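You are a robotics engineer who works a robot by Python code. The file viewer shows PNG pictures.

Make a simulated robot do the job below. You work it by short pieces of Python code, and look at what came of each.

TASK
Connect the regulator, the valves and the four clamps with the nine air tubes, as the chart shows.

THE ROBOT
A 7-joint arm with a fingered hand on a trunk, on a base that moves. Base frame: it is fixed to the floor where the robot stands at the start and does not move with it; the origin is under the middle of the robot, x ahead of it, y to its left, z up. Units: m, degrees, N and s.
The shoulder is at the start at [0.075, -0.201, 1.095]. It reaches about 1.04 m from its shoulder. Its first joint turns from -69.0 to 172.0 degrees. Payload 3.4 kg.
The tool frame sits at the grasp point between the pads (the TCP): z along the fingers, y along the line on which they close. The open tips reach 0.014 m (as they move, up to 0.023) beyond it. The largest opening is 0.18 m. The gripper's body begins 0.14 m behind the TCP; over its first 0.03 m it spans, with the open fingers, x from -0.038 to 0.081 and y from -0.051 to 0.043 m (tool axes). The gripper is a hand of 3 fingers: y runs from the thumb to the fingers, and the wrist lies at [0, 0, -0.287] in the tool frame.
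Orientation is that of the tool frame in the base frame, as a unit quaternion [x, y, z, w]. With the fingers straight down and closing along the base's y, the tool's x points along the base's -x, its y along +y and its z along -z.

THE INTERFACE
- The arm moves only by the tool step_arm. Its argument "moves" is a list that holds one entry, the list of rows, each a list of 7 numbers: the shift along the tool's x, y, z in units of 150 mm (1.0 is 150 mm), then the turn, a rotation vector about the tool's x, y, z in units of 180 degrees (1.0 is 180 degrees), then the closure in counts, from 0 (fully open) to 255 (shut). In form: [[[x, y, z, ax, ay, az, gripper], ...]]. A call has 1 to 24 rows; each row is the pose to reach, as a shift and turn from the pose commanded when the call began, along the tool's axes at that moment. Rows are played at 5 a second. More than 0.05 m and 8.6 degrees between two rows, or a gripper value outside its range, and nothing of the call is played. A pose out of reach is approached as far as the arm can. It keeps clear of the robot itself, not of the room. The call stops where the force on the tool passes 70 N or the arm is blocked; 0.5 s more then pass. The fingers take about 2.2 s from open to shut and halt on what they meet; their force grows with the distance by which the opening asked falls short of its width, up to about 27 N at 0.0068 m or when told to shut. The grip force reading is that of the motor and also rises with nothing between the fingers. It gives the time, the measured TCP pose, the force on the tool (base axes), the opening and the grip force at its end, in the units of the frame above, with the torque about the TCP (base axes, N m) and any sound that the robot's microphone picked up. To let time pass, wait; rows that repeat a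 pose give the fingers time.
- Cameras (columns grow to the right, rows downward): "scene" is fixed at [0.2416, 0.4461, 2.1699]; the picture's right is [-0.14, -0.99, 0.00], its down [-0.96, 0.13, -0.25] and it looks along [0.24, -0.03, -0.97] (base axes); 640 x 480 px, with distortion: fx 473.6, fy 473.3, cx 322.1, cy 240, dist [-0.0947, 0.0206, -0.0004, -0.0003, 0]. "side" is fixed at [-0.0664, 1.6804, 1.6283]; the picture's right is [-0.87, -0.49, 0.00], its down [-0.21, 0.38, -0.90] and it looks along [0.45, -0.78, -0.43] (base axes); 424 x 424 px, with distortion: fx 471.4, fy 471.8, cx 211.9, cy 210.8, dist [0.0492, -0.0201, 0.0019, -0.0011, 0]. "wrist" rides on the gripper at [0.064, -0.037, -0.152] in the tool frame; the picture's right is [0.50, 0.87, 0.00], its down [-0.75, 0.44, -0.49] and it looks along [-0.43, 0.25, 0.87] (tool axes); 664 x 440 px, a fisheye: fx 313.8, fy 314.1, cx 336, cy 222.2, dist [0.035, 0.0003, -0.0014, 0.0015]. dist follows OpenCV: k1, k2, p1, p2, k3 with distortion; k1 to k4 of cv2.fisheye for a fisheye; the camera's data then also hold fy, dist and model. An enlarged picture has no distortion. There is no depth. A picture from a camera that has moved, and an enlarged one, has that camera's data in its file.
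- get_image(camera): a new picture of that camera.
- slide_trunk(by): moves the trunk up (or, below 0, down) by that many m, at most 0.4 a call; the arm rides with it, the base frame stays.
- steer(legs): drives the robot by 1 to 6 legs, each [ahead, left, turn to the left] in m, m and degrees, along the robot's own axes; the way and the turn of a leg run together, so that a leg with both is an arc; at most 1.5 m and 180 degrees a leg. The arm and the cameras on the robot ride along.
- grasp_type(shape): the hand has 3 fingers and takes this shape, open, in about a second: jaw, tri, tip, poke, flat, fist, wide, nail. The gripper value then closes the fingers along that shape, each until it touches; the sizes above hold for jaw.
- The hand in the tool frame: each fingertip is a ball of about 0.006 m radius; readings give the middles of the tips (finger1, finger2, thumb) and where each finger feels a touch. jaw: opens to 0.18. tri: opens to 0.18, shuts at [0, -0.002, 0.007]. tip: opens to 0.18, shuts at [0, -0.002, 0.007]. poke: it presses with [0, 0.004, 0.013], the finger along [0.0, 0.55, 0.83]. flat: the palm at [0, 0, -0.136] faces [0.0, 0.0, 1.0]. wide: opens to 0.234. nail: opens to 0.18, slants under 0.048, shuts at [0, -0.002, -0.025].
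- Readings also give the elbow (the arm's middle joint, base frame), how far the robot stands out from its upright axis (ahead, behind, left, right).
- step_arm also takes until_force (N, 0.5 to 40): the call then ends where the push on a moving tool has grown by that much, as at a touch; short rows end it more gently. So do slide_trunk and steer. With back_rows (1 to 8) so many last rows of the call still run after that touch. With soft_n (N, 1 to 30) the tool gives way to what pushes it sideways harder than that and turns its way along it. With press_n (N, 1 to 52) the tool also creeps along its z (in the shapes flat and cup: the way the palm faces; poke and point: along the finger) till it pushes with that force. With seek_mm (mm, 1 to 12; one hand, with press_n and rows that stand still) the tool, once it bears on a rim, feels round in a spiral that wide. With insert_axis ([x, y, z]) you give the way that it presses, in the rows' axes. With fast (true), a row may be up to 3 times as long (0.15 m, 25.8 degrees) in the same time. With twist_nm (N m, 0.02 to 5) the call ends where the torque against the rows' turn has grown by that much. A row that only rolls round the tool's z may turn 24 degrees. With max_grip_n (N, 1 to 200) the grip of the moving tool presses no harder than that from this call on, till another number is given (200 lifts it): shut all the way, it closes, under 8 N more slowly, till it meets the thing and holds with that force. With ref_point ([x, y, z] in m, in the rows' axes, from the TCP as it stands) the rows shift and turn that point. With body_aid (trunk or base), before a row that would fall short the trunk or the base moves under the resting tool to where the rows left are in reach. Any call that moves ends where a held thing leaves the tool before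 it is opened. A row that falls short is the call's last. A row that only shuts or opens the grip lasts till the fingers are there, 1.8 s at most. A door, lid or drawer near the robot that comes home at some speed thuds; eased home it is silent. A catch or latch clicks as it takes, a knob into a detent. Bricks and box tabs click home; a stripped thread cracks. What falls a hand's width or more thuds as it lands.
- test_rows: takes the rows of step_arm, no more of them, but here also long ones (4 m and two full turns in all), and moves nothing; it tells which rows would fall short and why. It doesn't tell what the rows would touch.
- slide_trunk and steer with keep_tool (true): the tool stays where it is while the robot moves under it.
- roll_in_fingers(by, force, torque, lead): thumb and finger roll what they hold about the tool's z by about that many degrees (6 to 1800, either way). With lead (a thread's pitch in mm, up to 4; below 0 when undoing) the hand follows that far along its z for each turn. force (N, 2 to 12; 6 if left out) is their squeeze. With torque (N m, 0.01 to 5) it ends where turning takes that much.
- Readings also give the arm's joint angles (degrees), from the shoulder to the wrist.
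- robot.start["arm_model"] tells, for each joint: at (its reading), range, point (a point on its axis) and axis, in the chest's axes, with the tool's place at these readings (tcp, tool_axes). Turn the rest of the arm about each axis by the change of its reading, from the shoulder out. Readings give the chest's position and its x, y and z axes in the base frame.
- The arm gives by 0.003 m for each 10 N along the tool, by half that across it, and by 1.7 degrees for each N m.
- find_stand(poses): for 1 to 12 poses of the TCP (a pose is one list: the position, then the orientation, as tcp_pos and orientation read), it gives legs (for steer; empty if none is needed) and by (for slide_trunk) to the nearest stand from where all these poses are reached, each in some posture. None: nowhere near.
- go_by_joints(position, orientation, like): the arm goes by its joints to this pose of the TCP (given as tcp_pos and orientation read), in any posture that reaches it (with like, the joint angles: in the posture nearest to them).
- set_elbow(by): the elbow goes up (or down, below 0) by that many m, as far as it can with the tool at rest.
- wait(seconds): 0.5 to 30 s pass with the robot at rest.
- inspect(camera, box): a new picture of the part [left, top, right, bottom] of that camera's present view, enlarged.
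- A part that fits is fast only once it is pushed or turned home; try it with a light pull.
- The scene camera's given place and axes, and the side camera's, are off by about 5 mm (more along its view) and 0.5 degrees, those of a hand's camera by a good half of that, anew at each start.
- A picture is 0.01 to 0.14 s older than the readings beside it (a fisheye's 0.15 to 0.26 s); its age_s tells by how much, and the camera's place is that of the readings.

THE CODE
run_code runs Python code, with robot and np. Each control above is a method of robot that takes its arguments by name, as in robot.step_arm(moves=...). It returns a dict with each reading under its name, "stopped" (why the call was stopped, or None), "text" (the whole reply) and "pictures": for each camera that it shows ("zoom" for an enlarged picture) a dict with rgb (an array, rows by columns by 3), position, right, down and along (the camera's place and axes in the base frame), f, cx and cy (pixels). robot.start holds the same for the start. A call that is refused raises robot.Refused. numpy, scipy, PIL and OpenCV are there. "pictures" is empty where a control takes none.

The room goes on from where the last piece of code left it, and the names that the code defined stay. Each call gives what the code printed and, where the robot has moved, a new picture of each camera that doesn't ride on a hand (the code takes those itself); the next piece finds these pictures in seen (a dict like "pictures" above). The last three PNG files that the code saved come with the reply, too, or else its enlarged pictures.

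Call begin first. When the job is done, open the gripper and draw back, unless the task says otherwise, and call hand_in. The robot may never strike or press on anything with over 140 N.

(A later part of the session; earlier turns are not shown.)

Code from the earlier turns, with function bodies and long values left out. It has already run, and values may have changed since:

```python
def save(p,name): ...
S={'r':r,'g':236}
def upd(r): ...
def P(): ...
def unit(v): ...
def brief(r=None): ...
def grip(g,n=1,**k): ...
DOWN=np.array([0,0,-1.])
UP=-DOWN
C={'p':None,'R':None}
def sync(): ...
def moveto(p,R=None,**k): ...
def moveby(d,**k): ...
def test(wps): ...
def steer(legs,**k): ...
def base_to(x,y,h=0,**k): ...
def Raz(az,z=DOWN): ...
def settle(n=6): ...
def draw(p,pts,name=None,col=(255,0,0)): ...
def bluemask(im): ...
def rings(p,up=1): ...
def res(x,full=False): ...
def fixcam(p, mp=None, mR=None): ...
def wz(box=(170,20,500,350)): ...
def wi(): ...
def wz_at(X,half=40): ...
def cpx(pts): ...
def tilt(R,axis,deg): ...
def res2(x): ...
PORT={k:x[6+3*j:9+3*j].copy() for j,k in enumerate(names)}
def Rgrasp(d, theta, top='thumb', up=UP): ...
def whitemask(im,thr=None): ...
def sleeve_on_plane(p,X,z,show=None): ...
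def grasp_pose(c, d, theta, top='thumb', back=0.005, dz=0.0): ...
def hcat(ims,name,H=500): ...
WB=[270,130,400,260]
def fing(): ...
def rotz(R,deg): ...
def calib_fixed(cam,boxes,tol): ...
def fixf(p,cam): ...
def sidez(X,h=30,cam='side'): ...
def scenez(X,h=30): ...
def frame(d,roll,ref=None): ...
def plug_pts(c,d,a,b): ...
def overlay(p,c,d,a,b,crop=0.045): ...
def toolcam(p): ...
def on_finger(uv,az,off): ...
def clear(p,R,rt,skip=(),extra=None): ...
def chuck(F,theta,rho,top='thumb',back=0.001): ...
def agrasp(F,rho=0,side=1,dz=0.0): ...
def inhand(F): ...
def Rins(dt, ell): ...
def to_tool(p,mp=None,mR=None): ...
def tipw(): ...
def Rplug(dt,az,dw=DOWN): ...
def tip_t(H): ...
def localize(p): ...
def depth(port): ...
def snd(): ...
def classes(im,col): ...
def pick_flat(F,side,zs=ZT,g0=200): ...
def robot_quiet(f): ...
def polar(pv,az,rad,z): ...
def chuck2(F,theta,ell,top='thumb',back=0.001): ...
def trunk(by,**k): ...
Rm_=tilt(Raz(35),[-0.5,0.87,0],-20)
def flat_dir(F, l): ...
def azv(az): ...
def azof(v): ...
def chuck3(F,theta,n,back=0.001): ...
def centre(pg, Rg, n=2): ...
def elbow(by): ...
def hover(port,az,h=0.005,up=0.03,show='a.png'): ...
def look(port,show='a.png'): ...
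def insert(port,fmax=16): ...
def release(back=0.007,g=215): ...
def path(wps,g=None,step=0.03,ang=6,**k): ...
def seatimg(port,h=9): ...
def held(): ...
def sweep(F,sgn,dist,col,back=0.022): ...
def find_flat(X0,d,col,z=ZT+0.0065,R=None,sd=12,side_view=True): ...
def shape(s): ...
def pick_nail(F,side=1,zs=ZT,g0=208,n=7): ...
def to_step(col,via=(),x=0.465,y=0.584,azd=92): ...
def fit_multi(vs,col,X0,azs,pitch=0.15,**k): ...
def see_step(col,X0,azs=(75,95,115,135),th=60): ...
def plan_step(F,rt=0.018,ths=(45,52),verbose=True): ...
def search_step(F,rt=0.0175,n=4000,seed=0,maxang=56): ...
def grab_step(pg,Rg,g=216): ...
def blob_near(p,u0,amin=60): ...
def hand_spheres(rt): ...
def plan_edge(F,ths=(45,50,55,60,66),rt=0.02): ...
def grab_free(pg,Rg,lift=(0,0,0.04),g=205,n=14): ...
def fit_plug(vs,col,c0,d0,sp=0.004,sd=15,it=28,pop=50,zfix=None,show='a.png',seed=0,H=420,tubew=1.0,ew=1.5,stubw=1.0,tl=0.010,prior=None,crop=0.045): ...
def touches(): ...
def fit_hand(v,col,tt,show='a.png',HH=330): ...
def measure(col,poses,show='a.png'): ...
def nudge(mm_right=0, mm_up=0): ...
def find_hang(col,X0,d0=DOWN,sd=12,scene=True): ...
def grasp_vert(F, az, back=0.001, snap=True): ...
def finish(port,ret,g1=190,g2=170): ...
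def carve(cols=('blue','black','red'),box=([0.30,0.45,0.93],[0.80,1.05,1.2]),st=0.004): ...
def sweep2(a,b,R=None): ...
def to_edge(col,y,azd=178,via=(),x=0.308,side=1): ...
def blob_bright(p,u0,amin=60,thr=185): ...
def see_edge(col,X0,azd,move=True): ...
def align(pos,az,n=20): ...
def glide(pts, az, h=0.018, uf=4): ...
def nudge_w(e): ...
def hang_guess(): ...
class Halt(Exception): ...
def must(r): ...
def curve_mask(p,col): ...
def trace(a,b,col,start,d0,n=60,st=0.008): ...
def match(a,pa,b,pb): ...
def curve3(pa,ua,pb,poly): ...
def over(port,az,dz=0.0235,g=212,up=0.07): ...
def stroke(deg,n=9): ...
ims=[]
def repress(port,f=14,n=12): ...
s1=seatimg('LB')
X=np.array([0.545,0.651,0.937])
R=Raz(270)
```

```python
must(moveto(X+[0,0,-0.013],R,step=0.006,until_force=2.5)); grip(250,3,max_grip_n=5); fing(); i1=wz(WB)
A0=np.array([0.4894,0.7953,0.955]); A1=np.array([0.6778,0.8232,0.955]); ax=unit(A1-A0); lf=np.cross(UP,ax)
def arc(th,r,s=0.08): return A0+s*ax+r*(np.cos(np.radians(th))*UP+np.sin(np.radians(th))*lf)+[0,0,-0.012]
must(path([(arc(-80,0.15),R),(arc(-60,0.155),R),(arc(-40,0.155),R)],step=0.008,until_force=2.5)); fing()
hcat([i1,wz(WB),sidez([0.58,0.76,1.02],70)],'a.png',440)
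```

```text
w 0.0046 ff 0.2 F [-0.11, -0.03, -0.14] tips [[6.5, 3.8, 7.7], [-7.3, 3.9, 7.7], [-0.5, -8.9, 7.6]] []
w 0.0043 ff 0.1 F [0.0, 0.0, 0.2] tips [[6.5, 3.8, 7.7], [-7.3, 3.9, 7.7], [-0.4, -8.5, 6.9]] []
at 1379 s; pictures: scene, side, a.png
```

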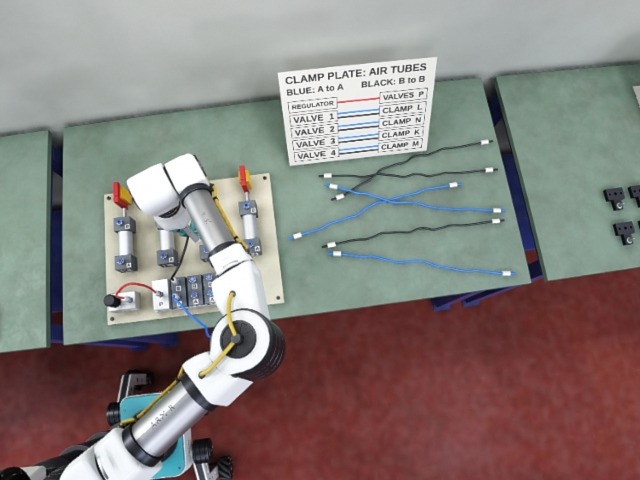

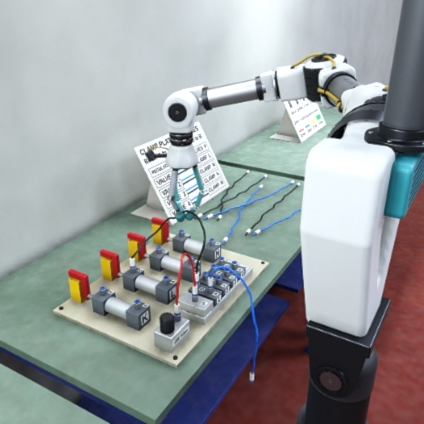

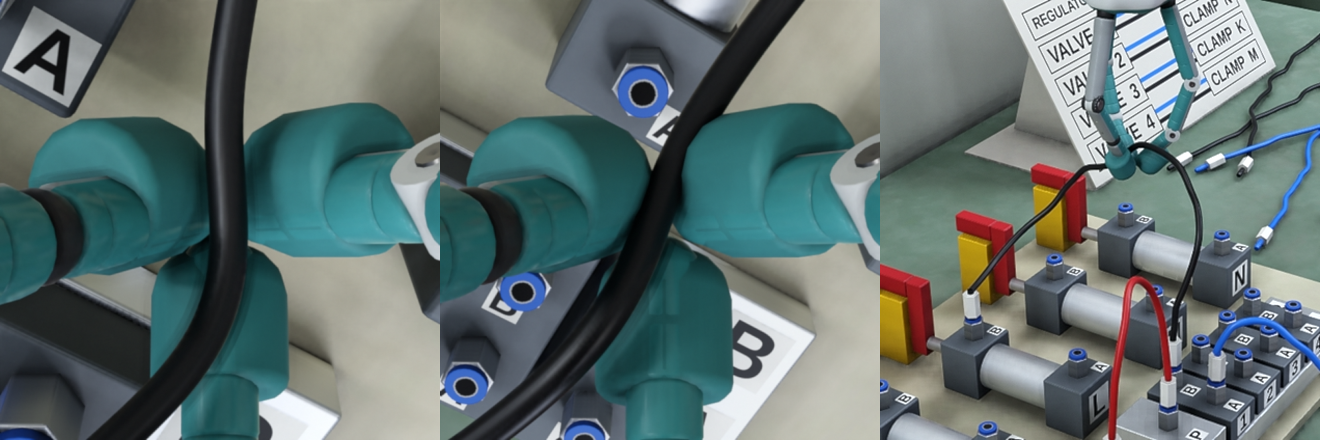

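```python
must(path([(arc(t,0.16,0.085),R) for t in (-20,0,20,38)],step=0.008,until_force=2.5)); fing(); i1=sidez([0.56,0.86,1.02],70)
grip(190,3); upd(robot.wait(seconds=1.5))
hcat([i1,wi(),sidez([0.56,0.86,1.02],70)],'a.png',440)
```

```text
w 0.0055 ff 0.1 F [-0.2, 1.2, -0.3] tips [[6.5, 4.7, 7.0], [-7.3, 3.9, 7.7], [-0.4, -8.5, 6.9]] []
at 1392 s; pictures: scene, side, a.png
```

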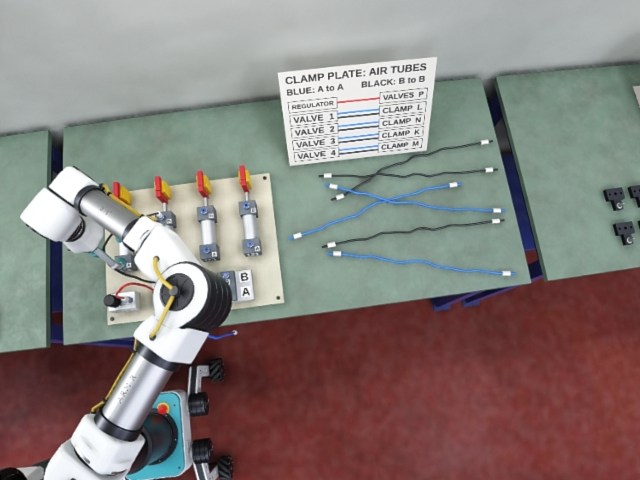

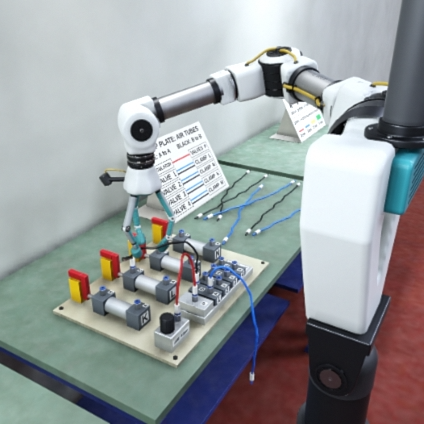

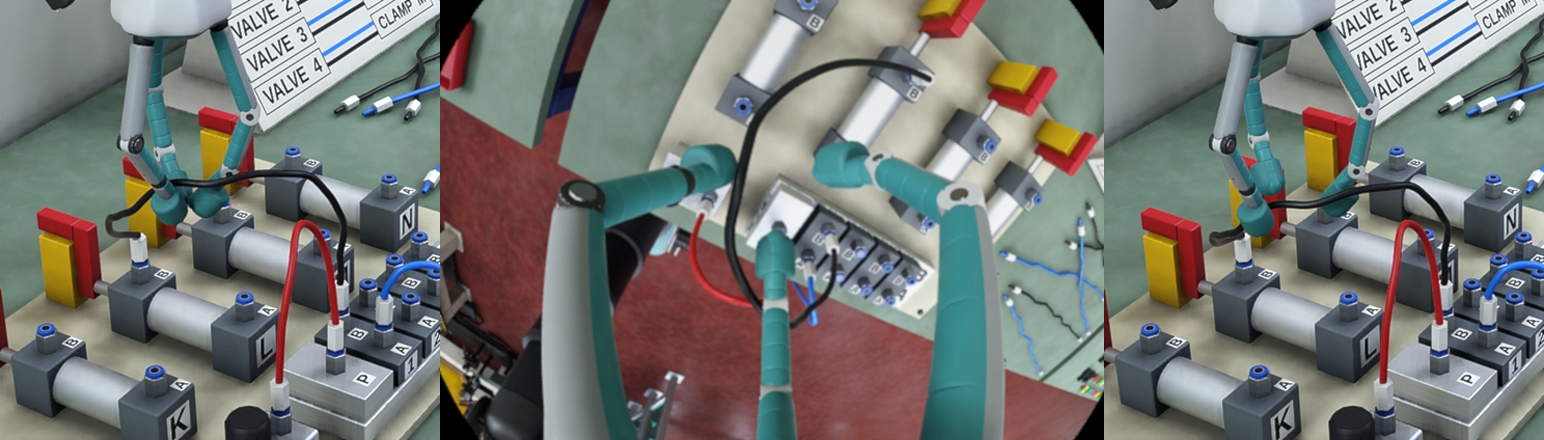

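```python
must(moveby([-0.003,0.02,0.01],g=165,step=0.005,until_force=2.5))
must(moveby([0,0.01,0.06],step=0.008,until_force=2.5)); upd(robot.wait(seconds=1.5))
hcat([wi(),sidez([0.56,0.86,1.02],70)],'a.png',480)
```

```text
at 1397 s; pictures: scene, side, a.png
```

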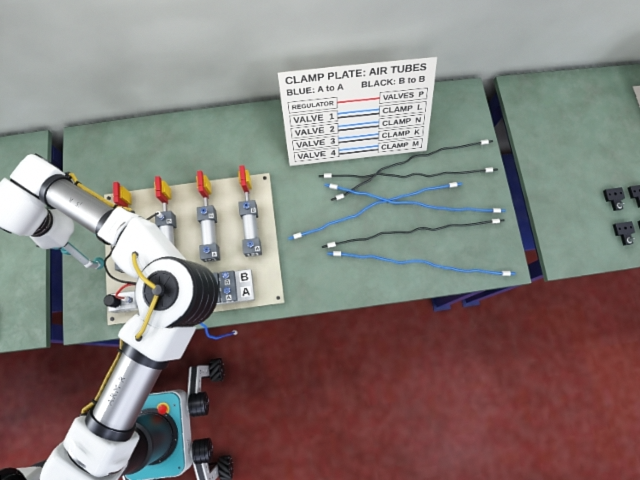

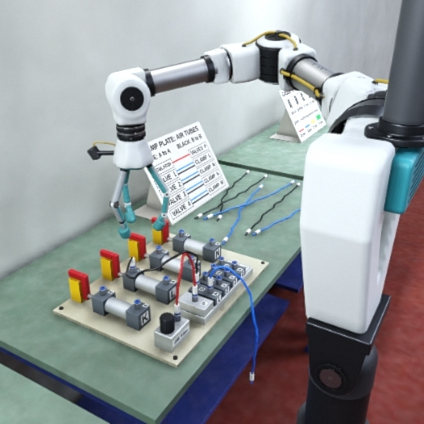

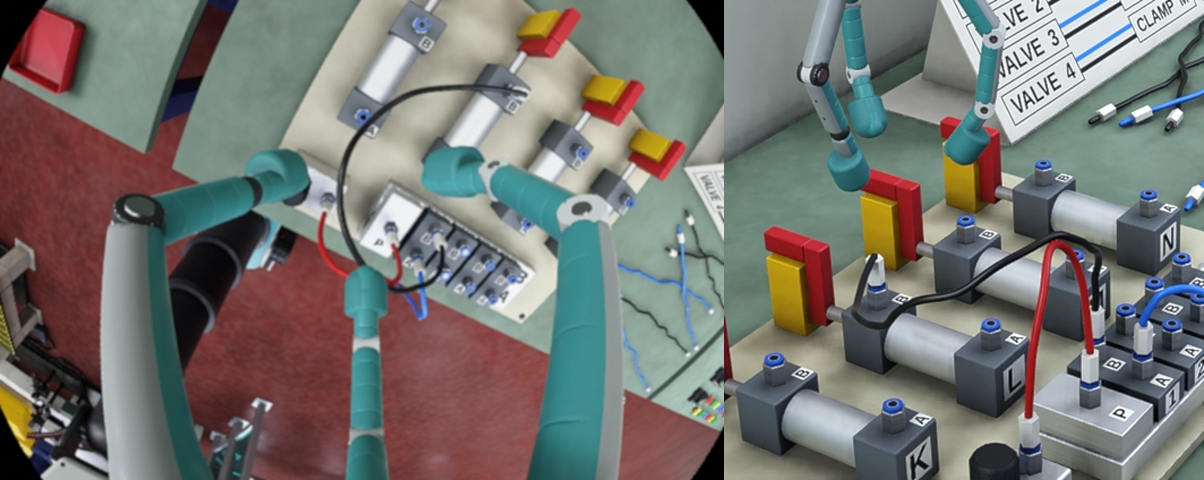

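```python
must(moveto([0.52,0.80,1.22],Raz(200),step=0.025,ang=7,until_force=4))
must(moveto([0.48,0.62,1.20],Raz(100),step=0.025,ang=7))
base_to(-0.24,1.12); settle(10); sync(); brief(); print(S['r']['robot x, y, heading'],S['r']['chest position'])
must(moveto([0.22,0.64,1.08],Raz(55),step=0.025,ang=7)); elbow(-0.4); brief(); print(S['r']['elbow'])
```

```text
t 1412.1 pos [0.2027, 0.6602, 1.2013] q [-0.089, 0.996, 0.001, -0.001] F [-0.6, 0.0, -0.3] [-0.39, 0.06, -0.37] w 0.0645 ff 0.1 J [118.7, 79.7, -111.6, 96.1, -84.5, 96.2, 95.0] stop None
[-0.2397, 1.122, -0.8] [-0.2353, 1.1114, 1.4132]
t 1417.0 pos [0.2192, 0.6413, 1.078] q [0.301, 0.954, 0.0, 0.0] F [0.4, 1.3, 0.4]  w 0.0645 ff 0.1 J [111.2, 79.2, -113.7, 92.3, -86.6, 86.8, 136.6] stop None
    ['out of reach, approached as far as the arm can: row 1']
[-0.1234, 0.5468, 1.388]
at 1417 s; pictures: scene, side
```

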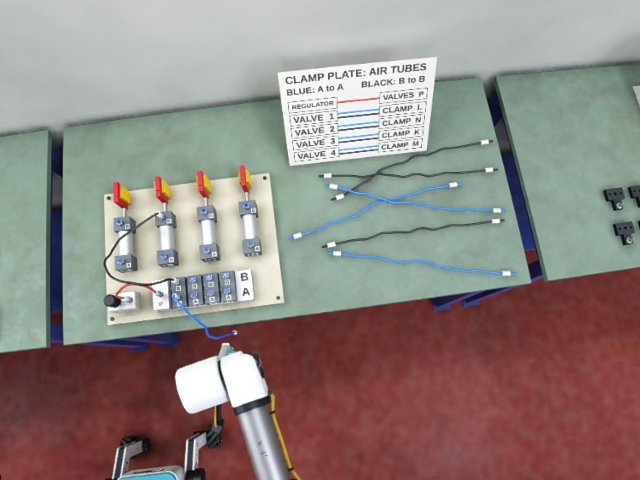

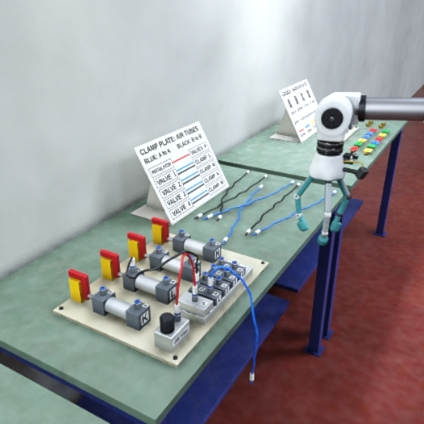

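```python
trunk(-0.23); brief(); print(S['r']['chest position'],S['r']['elbow'])
Rl=Rgrasp(DOWN,66,'thumb',azv(-150)); print(azof(Rl[:,1]))
print(test([([0.24,0.66,0.75],Rm_),([0.27,0.68,0.66],Rl),([0.35,0.71,0.595],Rl)]))
```

```text
t 1420.3 pos [0.2207, 0.6428, 0.8492] q [0.301, 0.954, 0.0, 0.0] F [0.0, -0.1, 0.5]  w 0.0645 ff 0.1 J [75.7, 85.2, -64.8, 99.1, -91.6, 93.4, 137.9] stop None
[-0.1935, 1.1121, 1.1336] [-0.1196, 0.5363, 1.1191]
30.0
every row is in reach
fingertips at the last pose, as now bent (base frame): [[0.35, 0.747, 0.596], [0.383, 0.69, 0.596], [0.322, 0.693, 0.573]]
at 1420 s; pictures: scene, side
```

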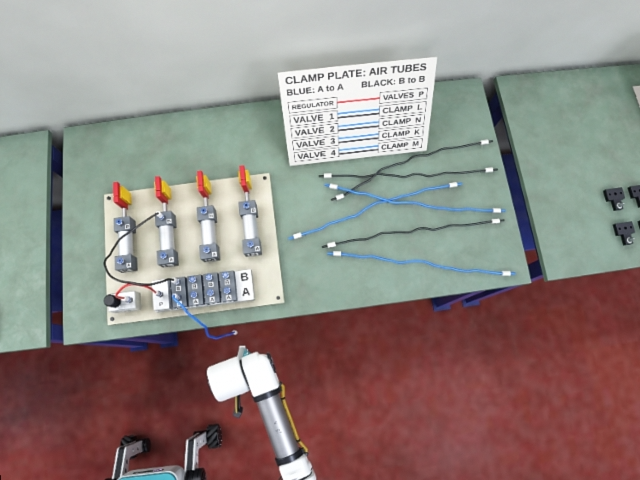

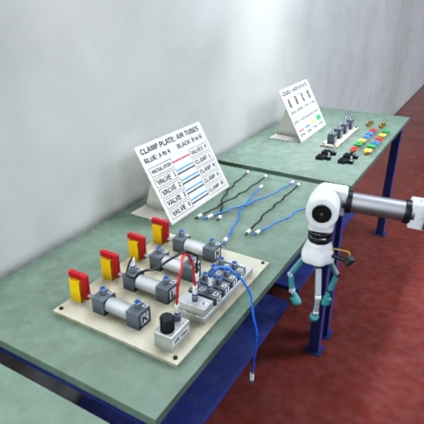

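```python
must(moveto([0.24,0.66,0.75],Rm_,step=0.025,ang=6,until_force=None) if False else moveto([0.24,0.66,0.75],Rm_,step=0.025,ang=6))
must(moveto([0.305,0.675,0.665],Rl,g=150,step=0.015,ang=6)); settle(); brief()
F=find_hang('blue',np.array([0.354,0.707,0.587]))
```

```text
t 1424.4 pos [0.3038, 0.6732, 0.6653] q [0.487, 0.848, 0.179, 0.105] F [-0.4, -0.1, -0.2] [0.01, 0.29, -0.05] w 0.0741 ff 0.0 J [57.7, 81.9, -77.1, 90.3, -83.6, 41.4, 150.6] stop None
[0.3568 0.7062 0.582 ] [0.0007983587435267735, 0.0007983587435266239]
{'c': array([0.3572, 0.7064, 0.5849]), 'd': array([ 0.007 ,  0.0048, -1.    ]), 'a': array([ 0.9383, -0.3459,  0.0049]), 'b': array([-0.3458, -0.9383, -0.0069]), 's': 781}
at 1424 s; pictures: scene, side, a.png
```

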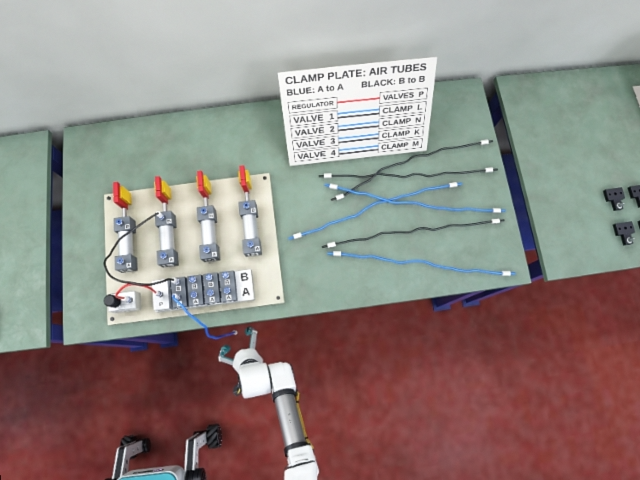

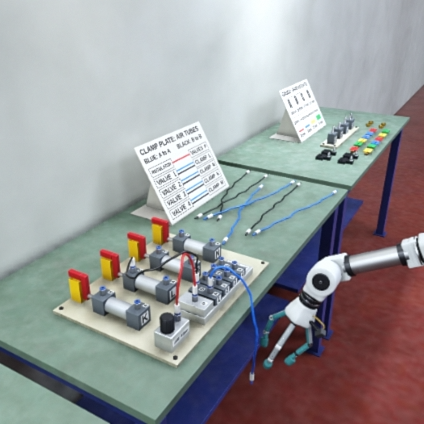

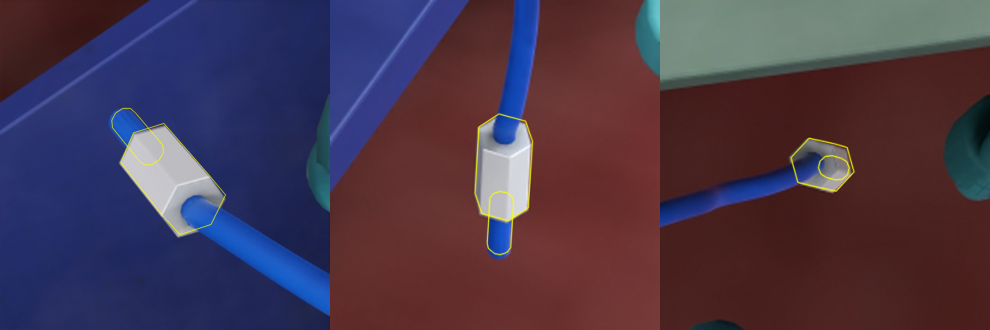

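```python
def grab_hang(F,toward=-150,th=69):
    n=flat_dir(F,azv(toward)); pg,Rg=chuck3(F,th,n); pg=pg+0.001*Rg[:,1]; print('gap az',azof(-n),pg)
    hz=unit([n[0],n[1],0])
    t=test([(pg+0.04*hz+[0,0,0.012],Rg),(pg,Rg)]).split('\n')[0]
    if 'every row' not in t: print(t); return None
    must(moveto(pg+0.04*hz+[0,0,0.012],Rg,g=190,step=0.012)); centre(C['p'].copy(),Rg)
    must(moveto(pg+0.008*hz,Rg,step=0.006,until_force=3)); grip(212,1)
    must(moveto(pg,Rg,step=0.003,until_force=3)); print('off',centre(pg,Rg)*1000)
    hcat([draw(wz(WB),{'c':F['c']}),draw(sidez(F['c'],16),{'c':F['c']})],'b.png',400)
    return pg,Rg
def close2():
    grip(255,5,max_grip_n=7); fing(); i1=wz(WB); grip(255,4,max_grip_n=13); fing()
    hcat([i1,wz(WB),sidez(tipw(),16)],'a.png',380); return held()
G_=grab_hang(F)
```

```text
gap az 39.8 [0.3559 0.7053 0.5928]
off [-1.4065 -1.1212  0.5137]
at 1434 s; pictures: scene, side, b.png
```

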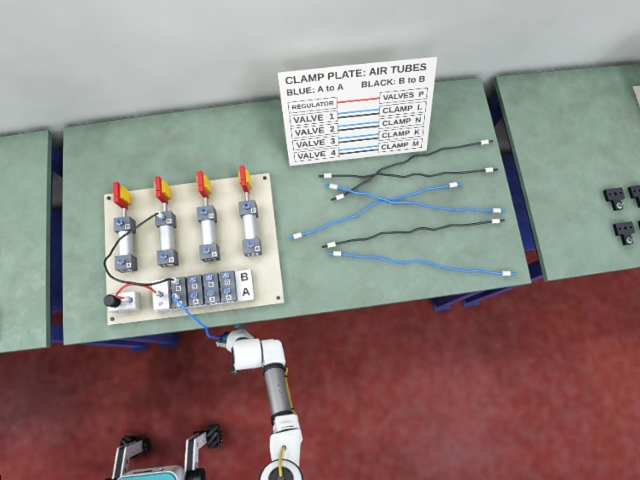

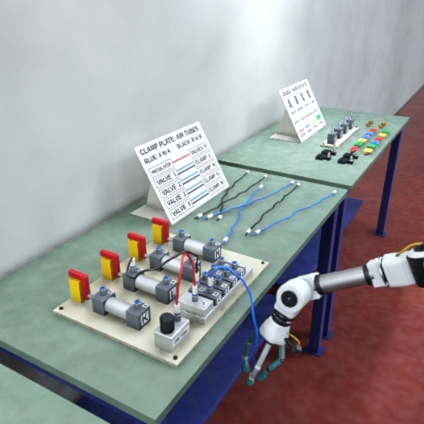

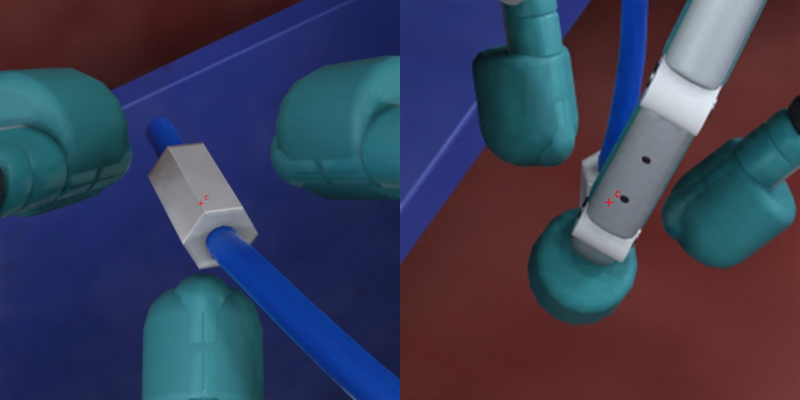

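```python
print(close2())
```

```text
w 0.0119 ff 7.0 F [0.09, 0.02, -0.27] tips [[10.4, 6.1, 7.2], [-7.9, 3.4, 8.4], [-0.3, -10.2, 5.6]] ['touch: [[0.006, 0.0038, 0.0061], [-0.006, 0.0015, 0.0067], [0.0005, -0.0061, 0.0065]]']
w 0.0116 ff 12.5 F [-0.05, -0.24, 0.33] tips [[10.4, 6.1, 7.2], [-7.9, 3.4, 8.4], [-0.3, -10.2, 5.6]] ['touch: [[0.0062, 0.0031, 0.0058], [-0.0056, 0.0016, 0.0055], [0.0008, -0.0058, 0.0072]]']
True
at 1437 s; pictures: scene, side, a.png
```

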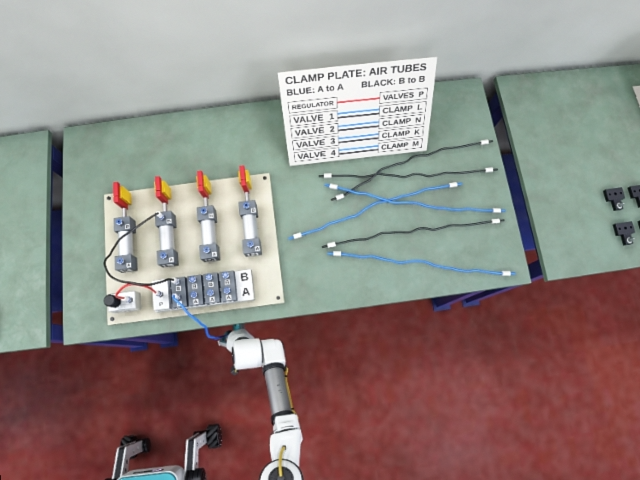

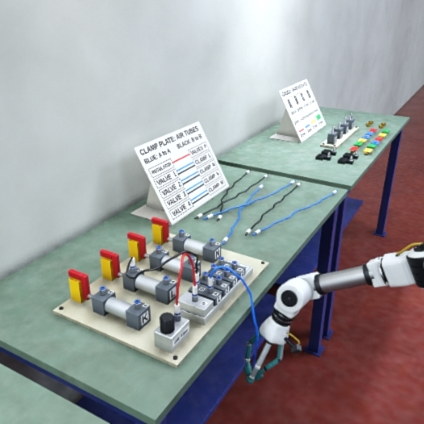

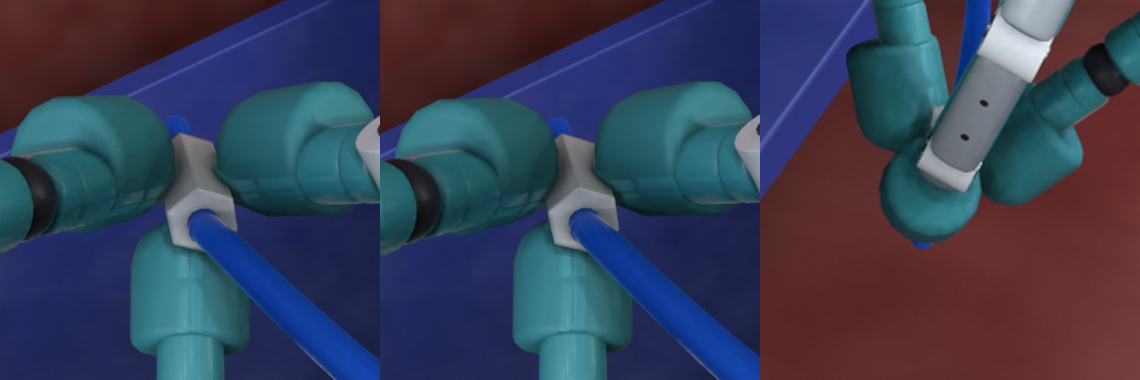

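```python
def bring_up(p1=(0.27,0.65,0.69),p2=(0.28,0.57,1.0),p3=(0.37,0.55,1.03),base=(0.04,1.0),az3=85):
    must(moveby([-0.035,-0.012,0.02],step=0.008,until_force=4))
    must(moveto(p1,Rm_,step=0.015,ang=4)); fing()
    trunk(0.23)
    must(moveto(p2,Raz(55),step=0.018,ang=4)); must(moveto(p3,Raz(az3),step=0.018,ang=5)); fing()
    if S['r']['elbow'][2]<S['r']['chest position'][2]-0.08: elbow(0.15)
    r=base_to(*base,keep_tool=True); settle(10); sync(); brief(); print(S['r']['robot x, y, heading'], S['r']['chest position'], S['r']['elbow'])
bring_up()
hcat([wi(),sidez([0.45,0.68,1.02],90)],'a.png',440)
```

```text
w 0.0117 ff 13.2 F [0.5, 0.3, 0.8] tips [[8.6, 5.8, 6.3], [-7.9, 3.4, 8.4], [-0.3, -10.2, 5.6]] ['touch: [[0.0058, 0.0041, 0.006], [-0.0055, 0.0024, 0.0059], [-0.0001, -0.0068, 0.007]]']
w 0.0117 ff 13.0 F [-0.1, 0.7, 0.3] tips [[8.6, 5.8, 6.3], [-7.9, 3.4, 8.4], [-0.3, -10.2, 5.6]] ['touch: [[0.0043, 0.005, 0.0061], [-0.0049, 0.0018, 0.0062], [0.0, -0.0059, 0.0062]]']
t 1455.4 pos [0.3698, 0.5503, 1.0298] q [0.043, 0.999, 0.001, -0.005] F [-0.3, 0.3, -0.3] [0.05, -0.16, 0.02] w 0.0117 ff 13.3 J [47.8, 97.1, -57.7, 115.2, -89.9, 79.6, 114.0] stop None
    ['touch: [[0.0043, 0.0053, 0.0066], [-0.0052, 0.0014, 0.0061], [0.0005, -0.0056, 0.006]]']
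[0.0409, 0.9957, -0.5] [0.0435, 0.9886, 1.361] [0.0539, 0.4103, 1.3861]
at 1455 s; pictures: scene, side, a.png
```

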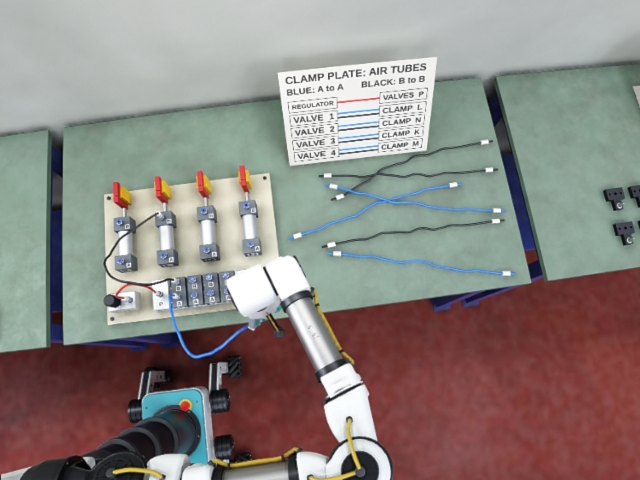

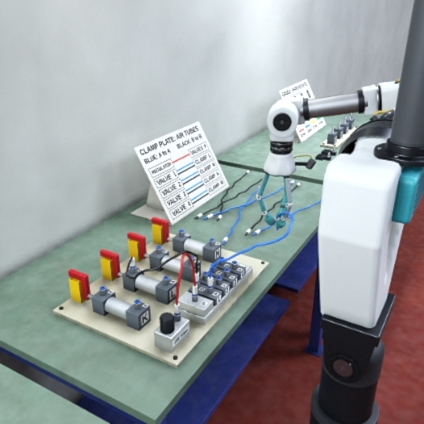

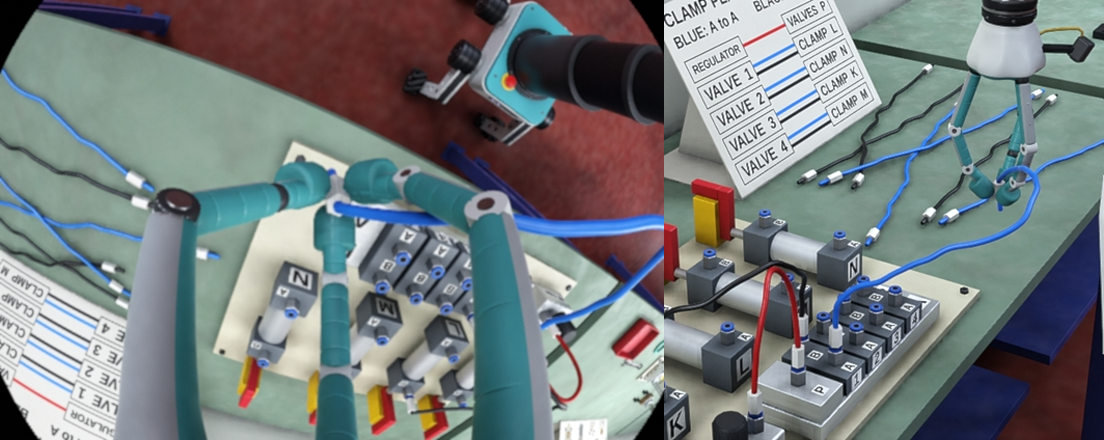

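```python
i0=sidez(P()+[0,0.01,0.01],28)
must(moveto([0.45,0.53,1.03],Raz(135),step=0.015,ang=5,until_force=4)); settle(); i1=sidez(P()+[0,0.01,0.01],28); w1=wi()
must(moveto([0.58,0.56,1.03],Raz(175),step=0.015,ang=5,until_force=4)); settle(); fing()
hcat([i0,i1,sidez(P()+[0,0.01,0.01],28)],'b.png',424)
hcat([w1,wi(),sidez([0.52,0.7,1.02],90)],'a.png',400)
```

```text
w 0.0117 ff 12.8 F [0.07, -0.19, -0.2] tips [[8.6, 5.8, 6.3], [-7.9, 3.4, 8.4], [1.2, -8.5, 6.1]] ['touch: [[0.0052, 0.0047, 0.0056], [-0.0043, 0.0029, 0.0059], [-0.0001, -0.0065, 0.0059]]']
at 1466 s; pictures: scene, side, b.png, a.png
```

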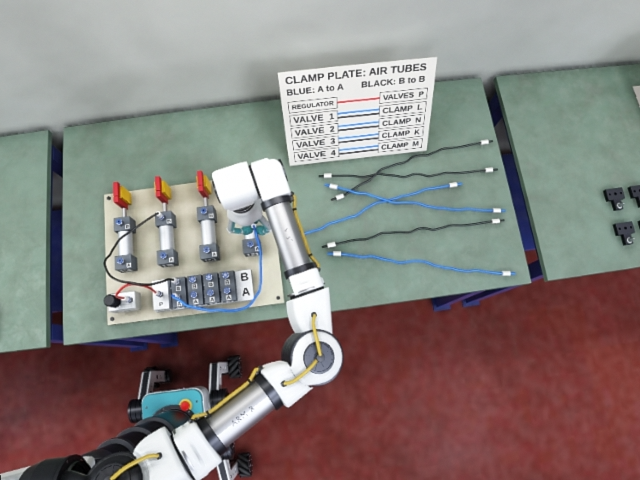

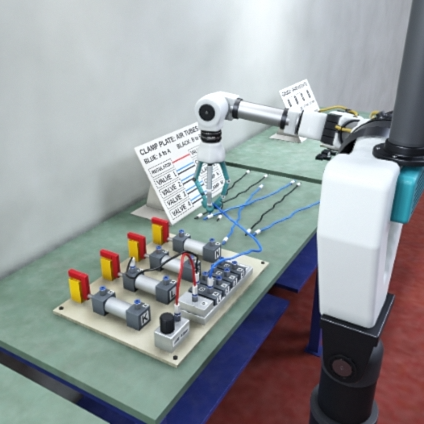

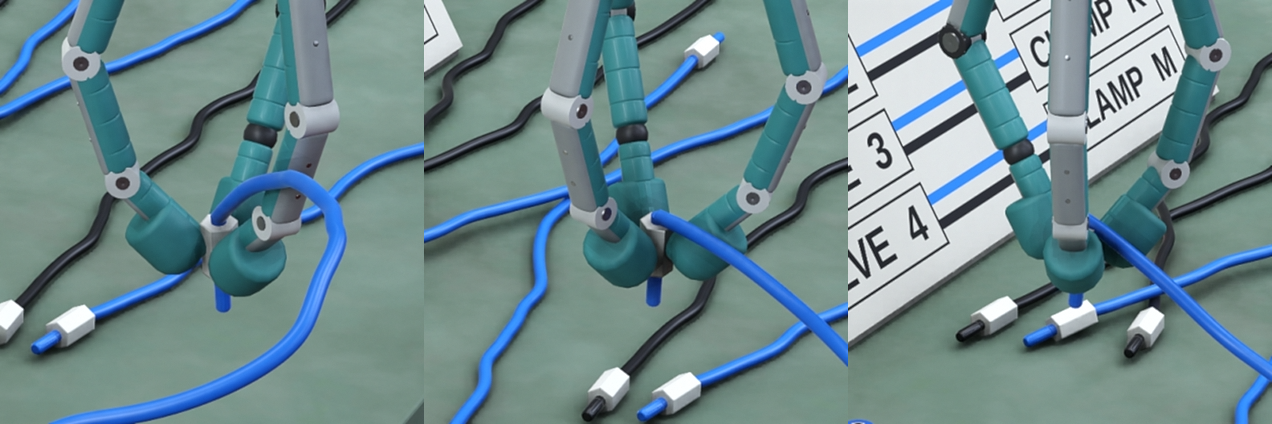

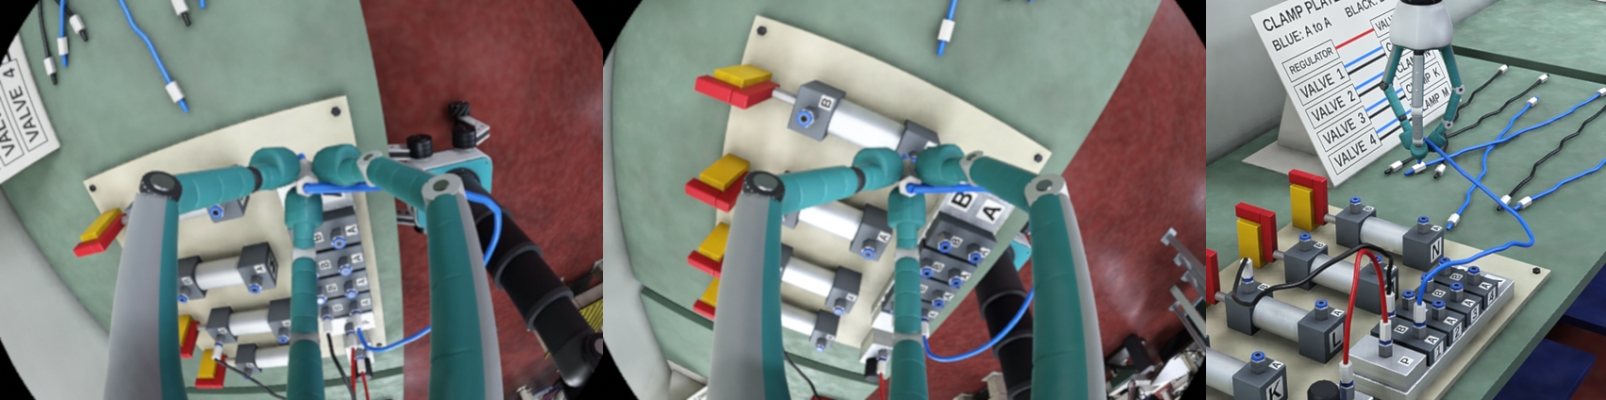

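```python
must(path([([0.66,0.66,1.04],Raz(218)),([0.665,0.77,1.05],Raz(250))],step=0.015,ang=5,until_force=4))
H=measure('blue',[([0.665,0.77,1.05],250),([0.64,0.80,1.05],290)])
hcat([wi(),sidez([0.55,0.75,1.02],90)],'b.png',440)
```

```text
c [0.8661 0.6798 7.6886] d [ 0.0227 -0.1387  0.9901] tilt 8 tip [ 1.4791 -3.0649 34.4206] contacts [0.1667 0.45   5.7833]
w 0.0117 ff 12.8 F [-0.13, -0.06, -0.25] tips [[8.6, 5.8, 6.3], [-7.9, 3.4, 8.4], [1.2, -8.5, 6.1]] ['touch: [[0.0051, 0.0054, 0.0047], [-0.0045, 0.0027, 0.0059], [-0.0002, -0.006, 0.006]]']
at 1479 s; pictures: scene, side, a.png, b.png
```

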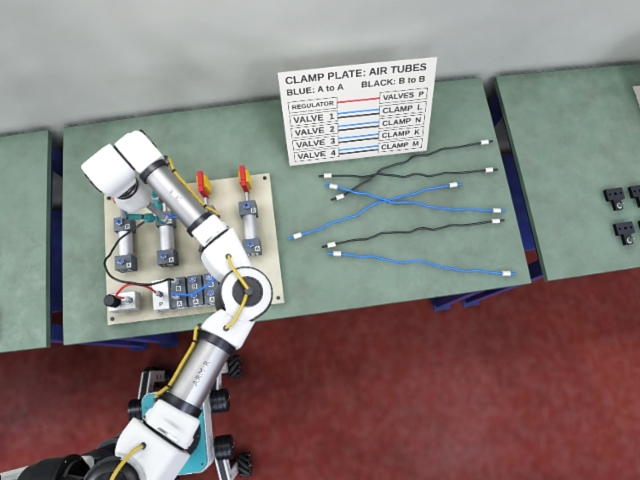

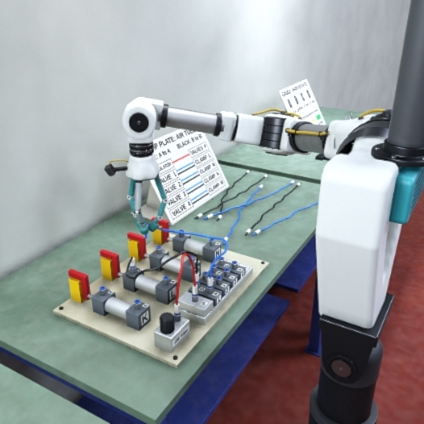

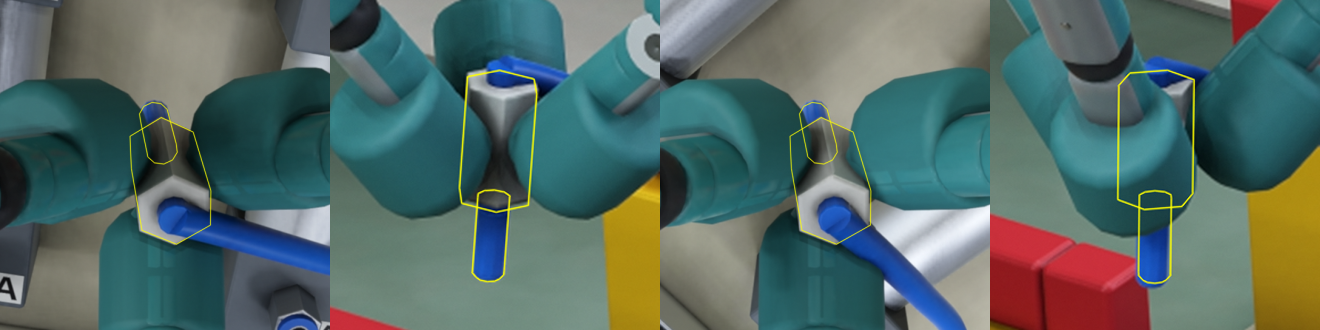

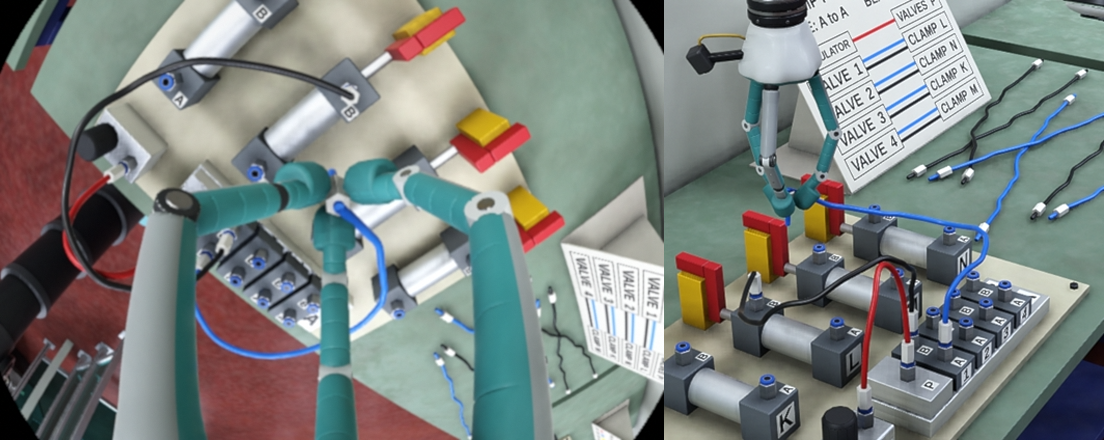

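```python
glide([[0.60,0.81,0.99],[0.57,0.822,0.965]],265,uf=3.5)
hover('LA',265,up=0); brief()
hcat([wi(),sidez([0.55,0.78,1.0],80)],'b.png',440)
```

```text
clear (0.0285, 'La', 30)
seen 6 offset [ 2.4871 -0.9414  0.1741] [ 2.0035 -0.3339 -0.0284]
w 0.0117 ff 13.2 F [-0.19, -0.08, -0.18] tips [[8.6, 5.8, 6.3], [-7.9, 3.4, 8.4], [1.2, -8.5, 6.1]] ['touch: [[0.0048, 0.0046, 0.0059], [-0.0053, 0.002, 0.0063], [0.0, -0.0059, 0.006]]']
t 1487.8 pos [0.5641, 0.8267, 0.9672] q [0.997, -0.045, -0.012, 0.069] F [-0.3, 0.3, 0.0] [-0.19, -0.08, -0.18] w 0.0117 ff 13.2 J [68.6, 38.3, -73.9, 90.3, -110.9, 99.3, -36.5] stop None
    ['touch: [[0.0048, 0.0046, 0.0059], [-0.0053, 0.002, 0.0063], [0.0, -0.0059, 0.006]]']
at 1488 s; pictures: scene, side, a.png, b.png
```

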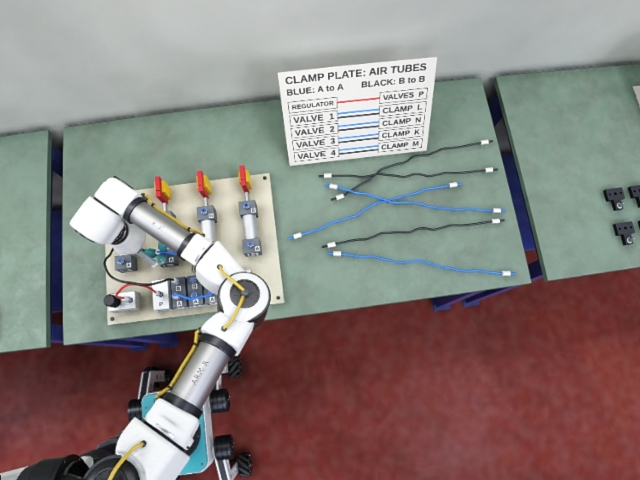

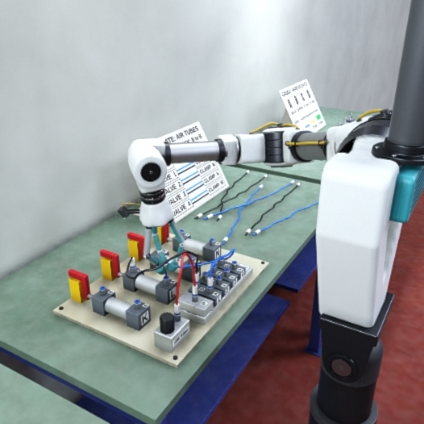

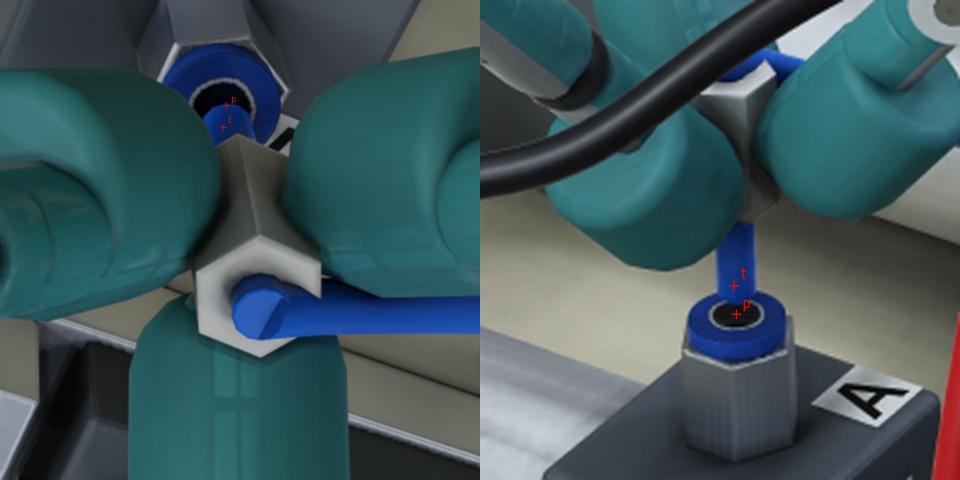

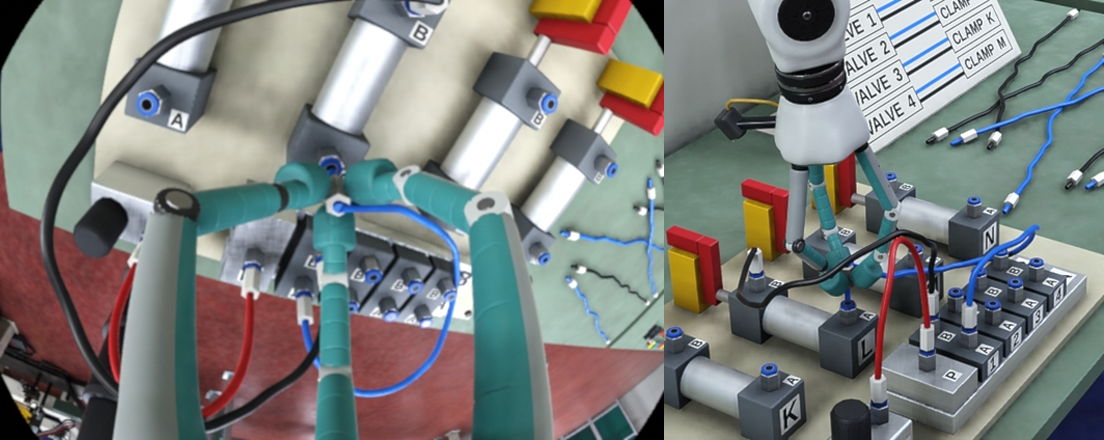

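```python
def seat(port):
    ok=insert(port)
    if not ok: fing(); look(port); return False
    release(g=218)
    must(moveby([0,0,0.025],step=0.006,until_force=2.5)); settle()
    hcat([wi(),sidez(PORT[port]+[0,0,0.04],45),seatimg(port)],'a.png',440); return True
seat('LA')
```

```text
(2.5, np.float64(2.9), [-0.3, 0.5, 1.6], 0.0117)
(5, np.float64(4.3), [-0.2, 0.5, 3.6], 0.0118)
(10, np.float64(8.3), [-0.3, 0.8, 5.9], 0.012)
(15, np.float64(11.6), [-0.2, 0.2, 9.4], 0.0122)
(19, np.float64(15.9), [-0.9, 0.2, 10.1], 0.0122)
(21, np.float64(15.8), [-0.9, 0.2, 12.7], 0.0122)
(22.5, np.float64(16.1), [-1.6, 0.2, 15.0], 0.0123)
(24, np.float64(16.6), [-0.2, -0.2, 16.6], 0.0122)
released at [-0.64, 0.73, 6.47]
w 0.0261 ff 0.0 F [0.09, 0.21, 0.46] tips [[16.2, 10.0, 7.4], [-17.4, 9.2, 6.7], [-0.4, -18.4, 6.5]] []
at 1507 s; pictures: scene, side, a.png
```

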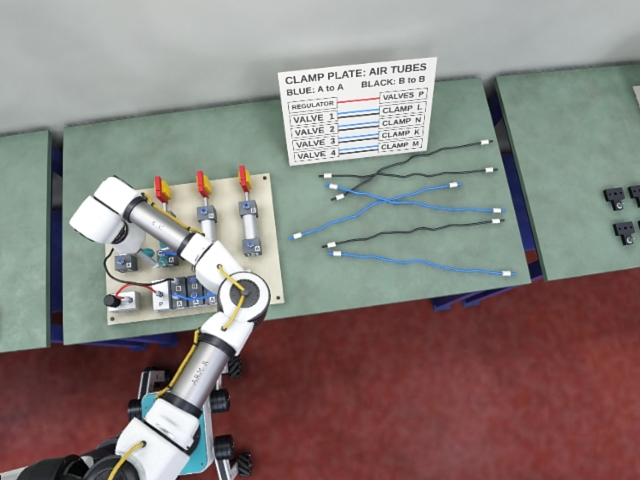

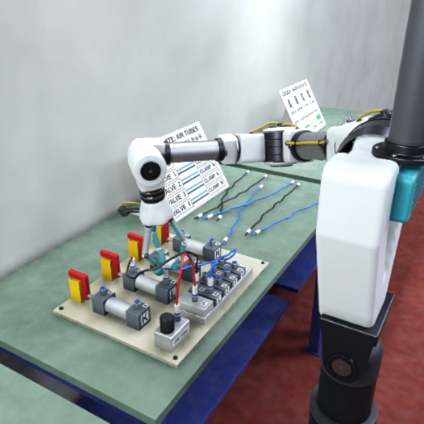

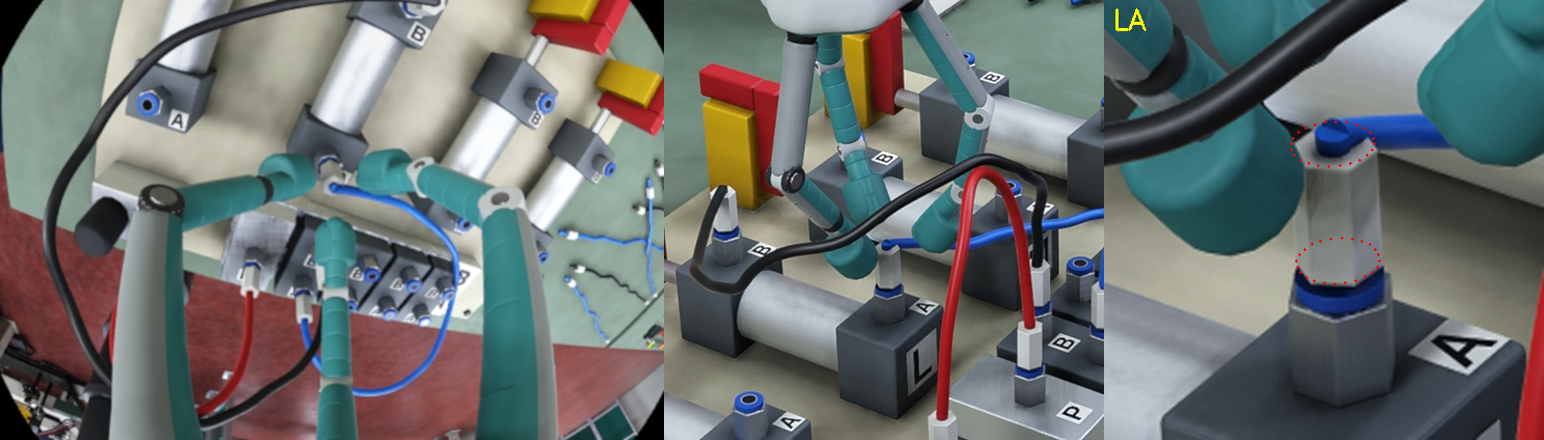

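```python
must(moveby([0,0,0.05],step=0.008,until_force=2.5)); must(moveby([0.01,-0.02,0.10],step=0.015,until_force=2.5))
must(moveto([0.56,0.60,1.14],Raz(200),step=0.02,until_force=3)); settle()
w=wz([130,40,530,440]); s=sidez([0.52,0.72,0.98],55); k=scenez([0.52,0.72,0.98],55)
save(w,'a.png'); save(s,'b.png'); save(k,'c.png')
```

```text
at 1524 s; pictures: scene, side, a.png, b.png, c.png
```

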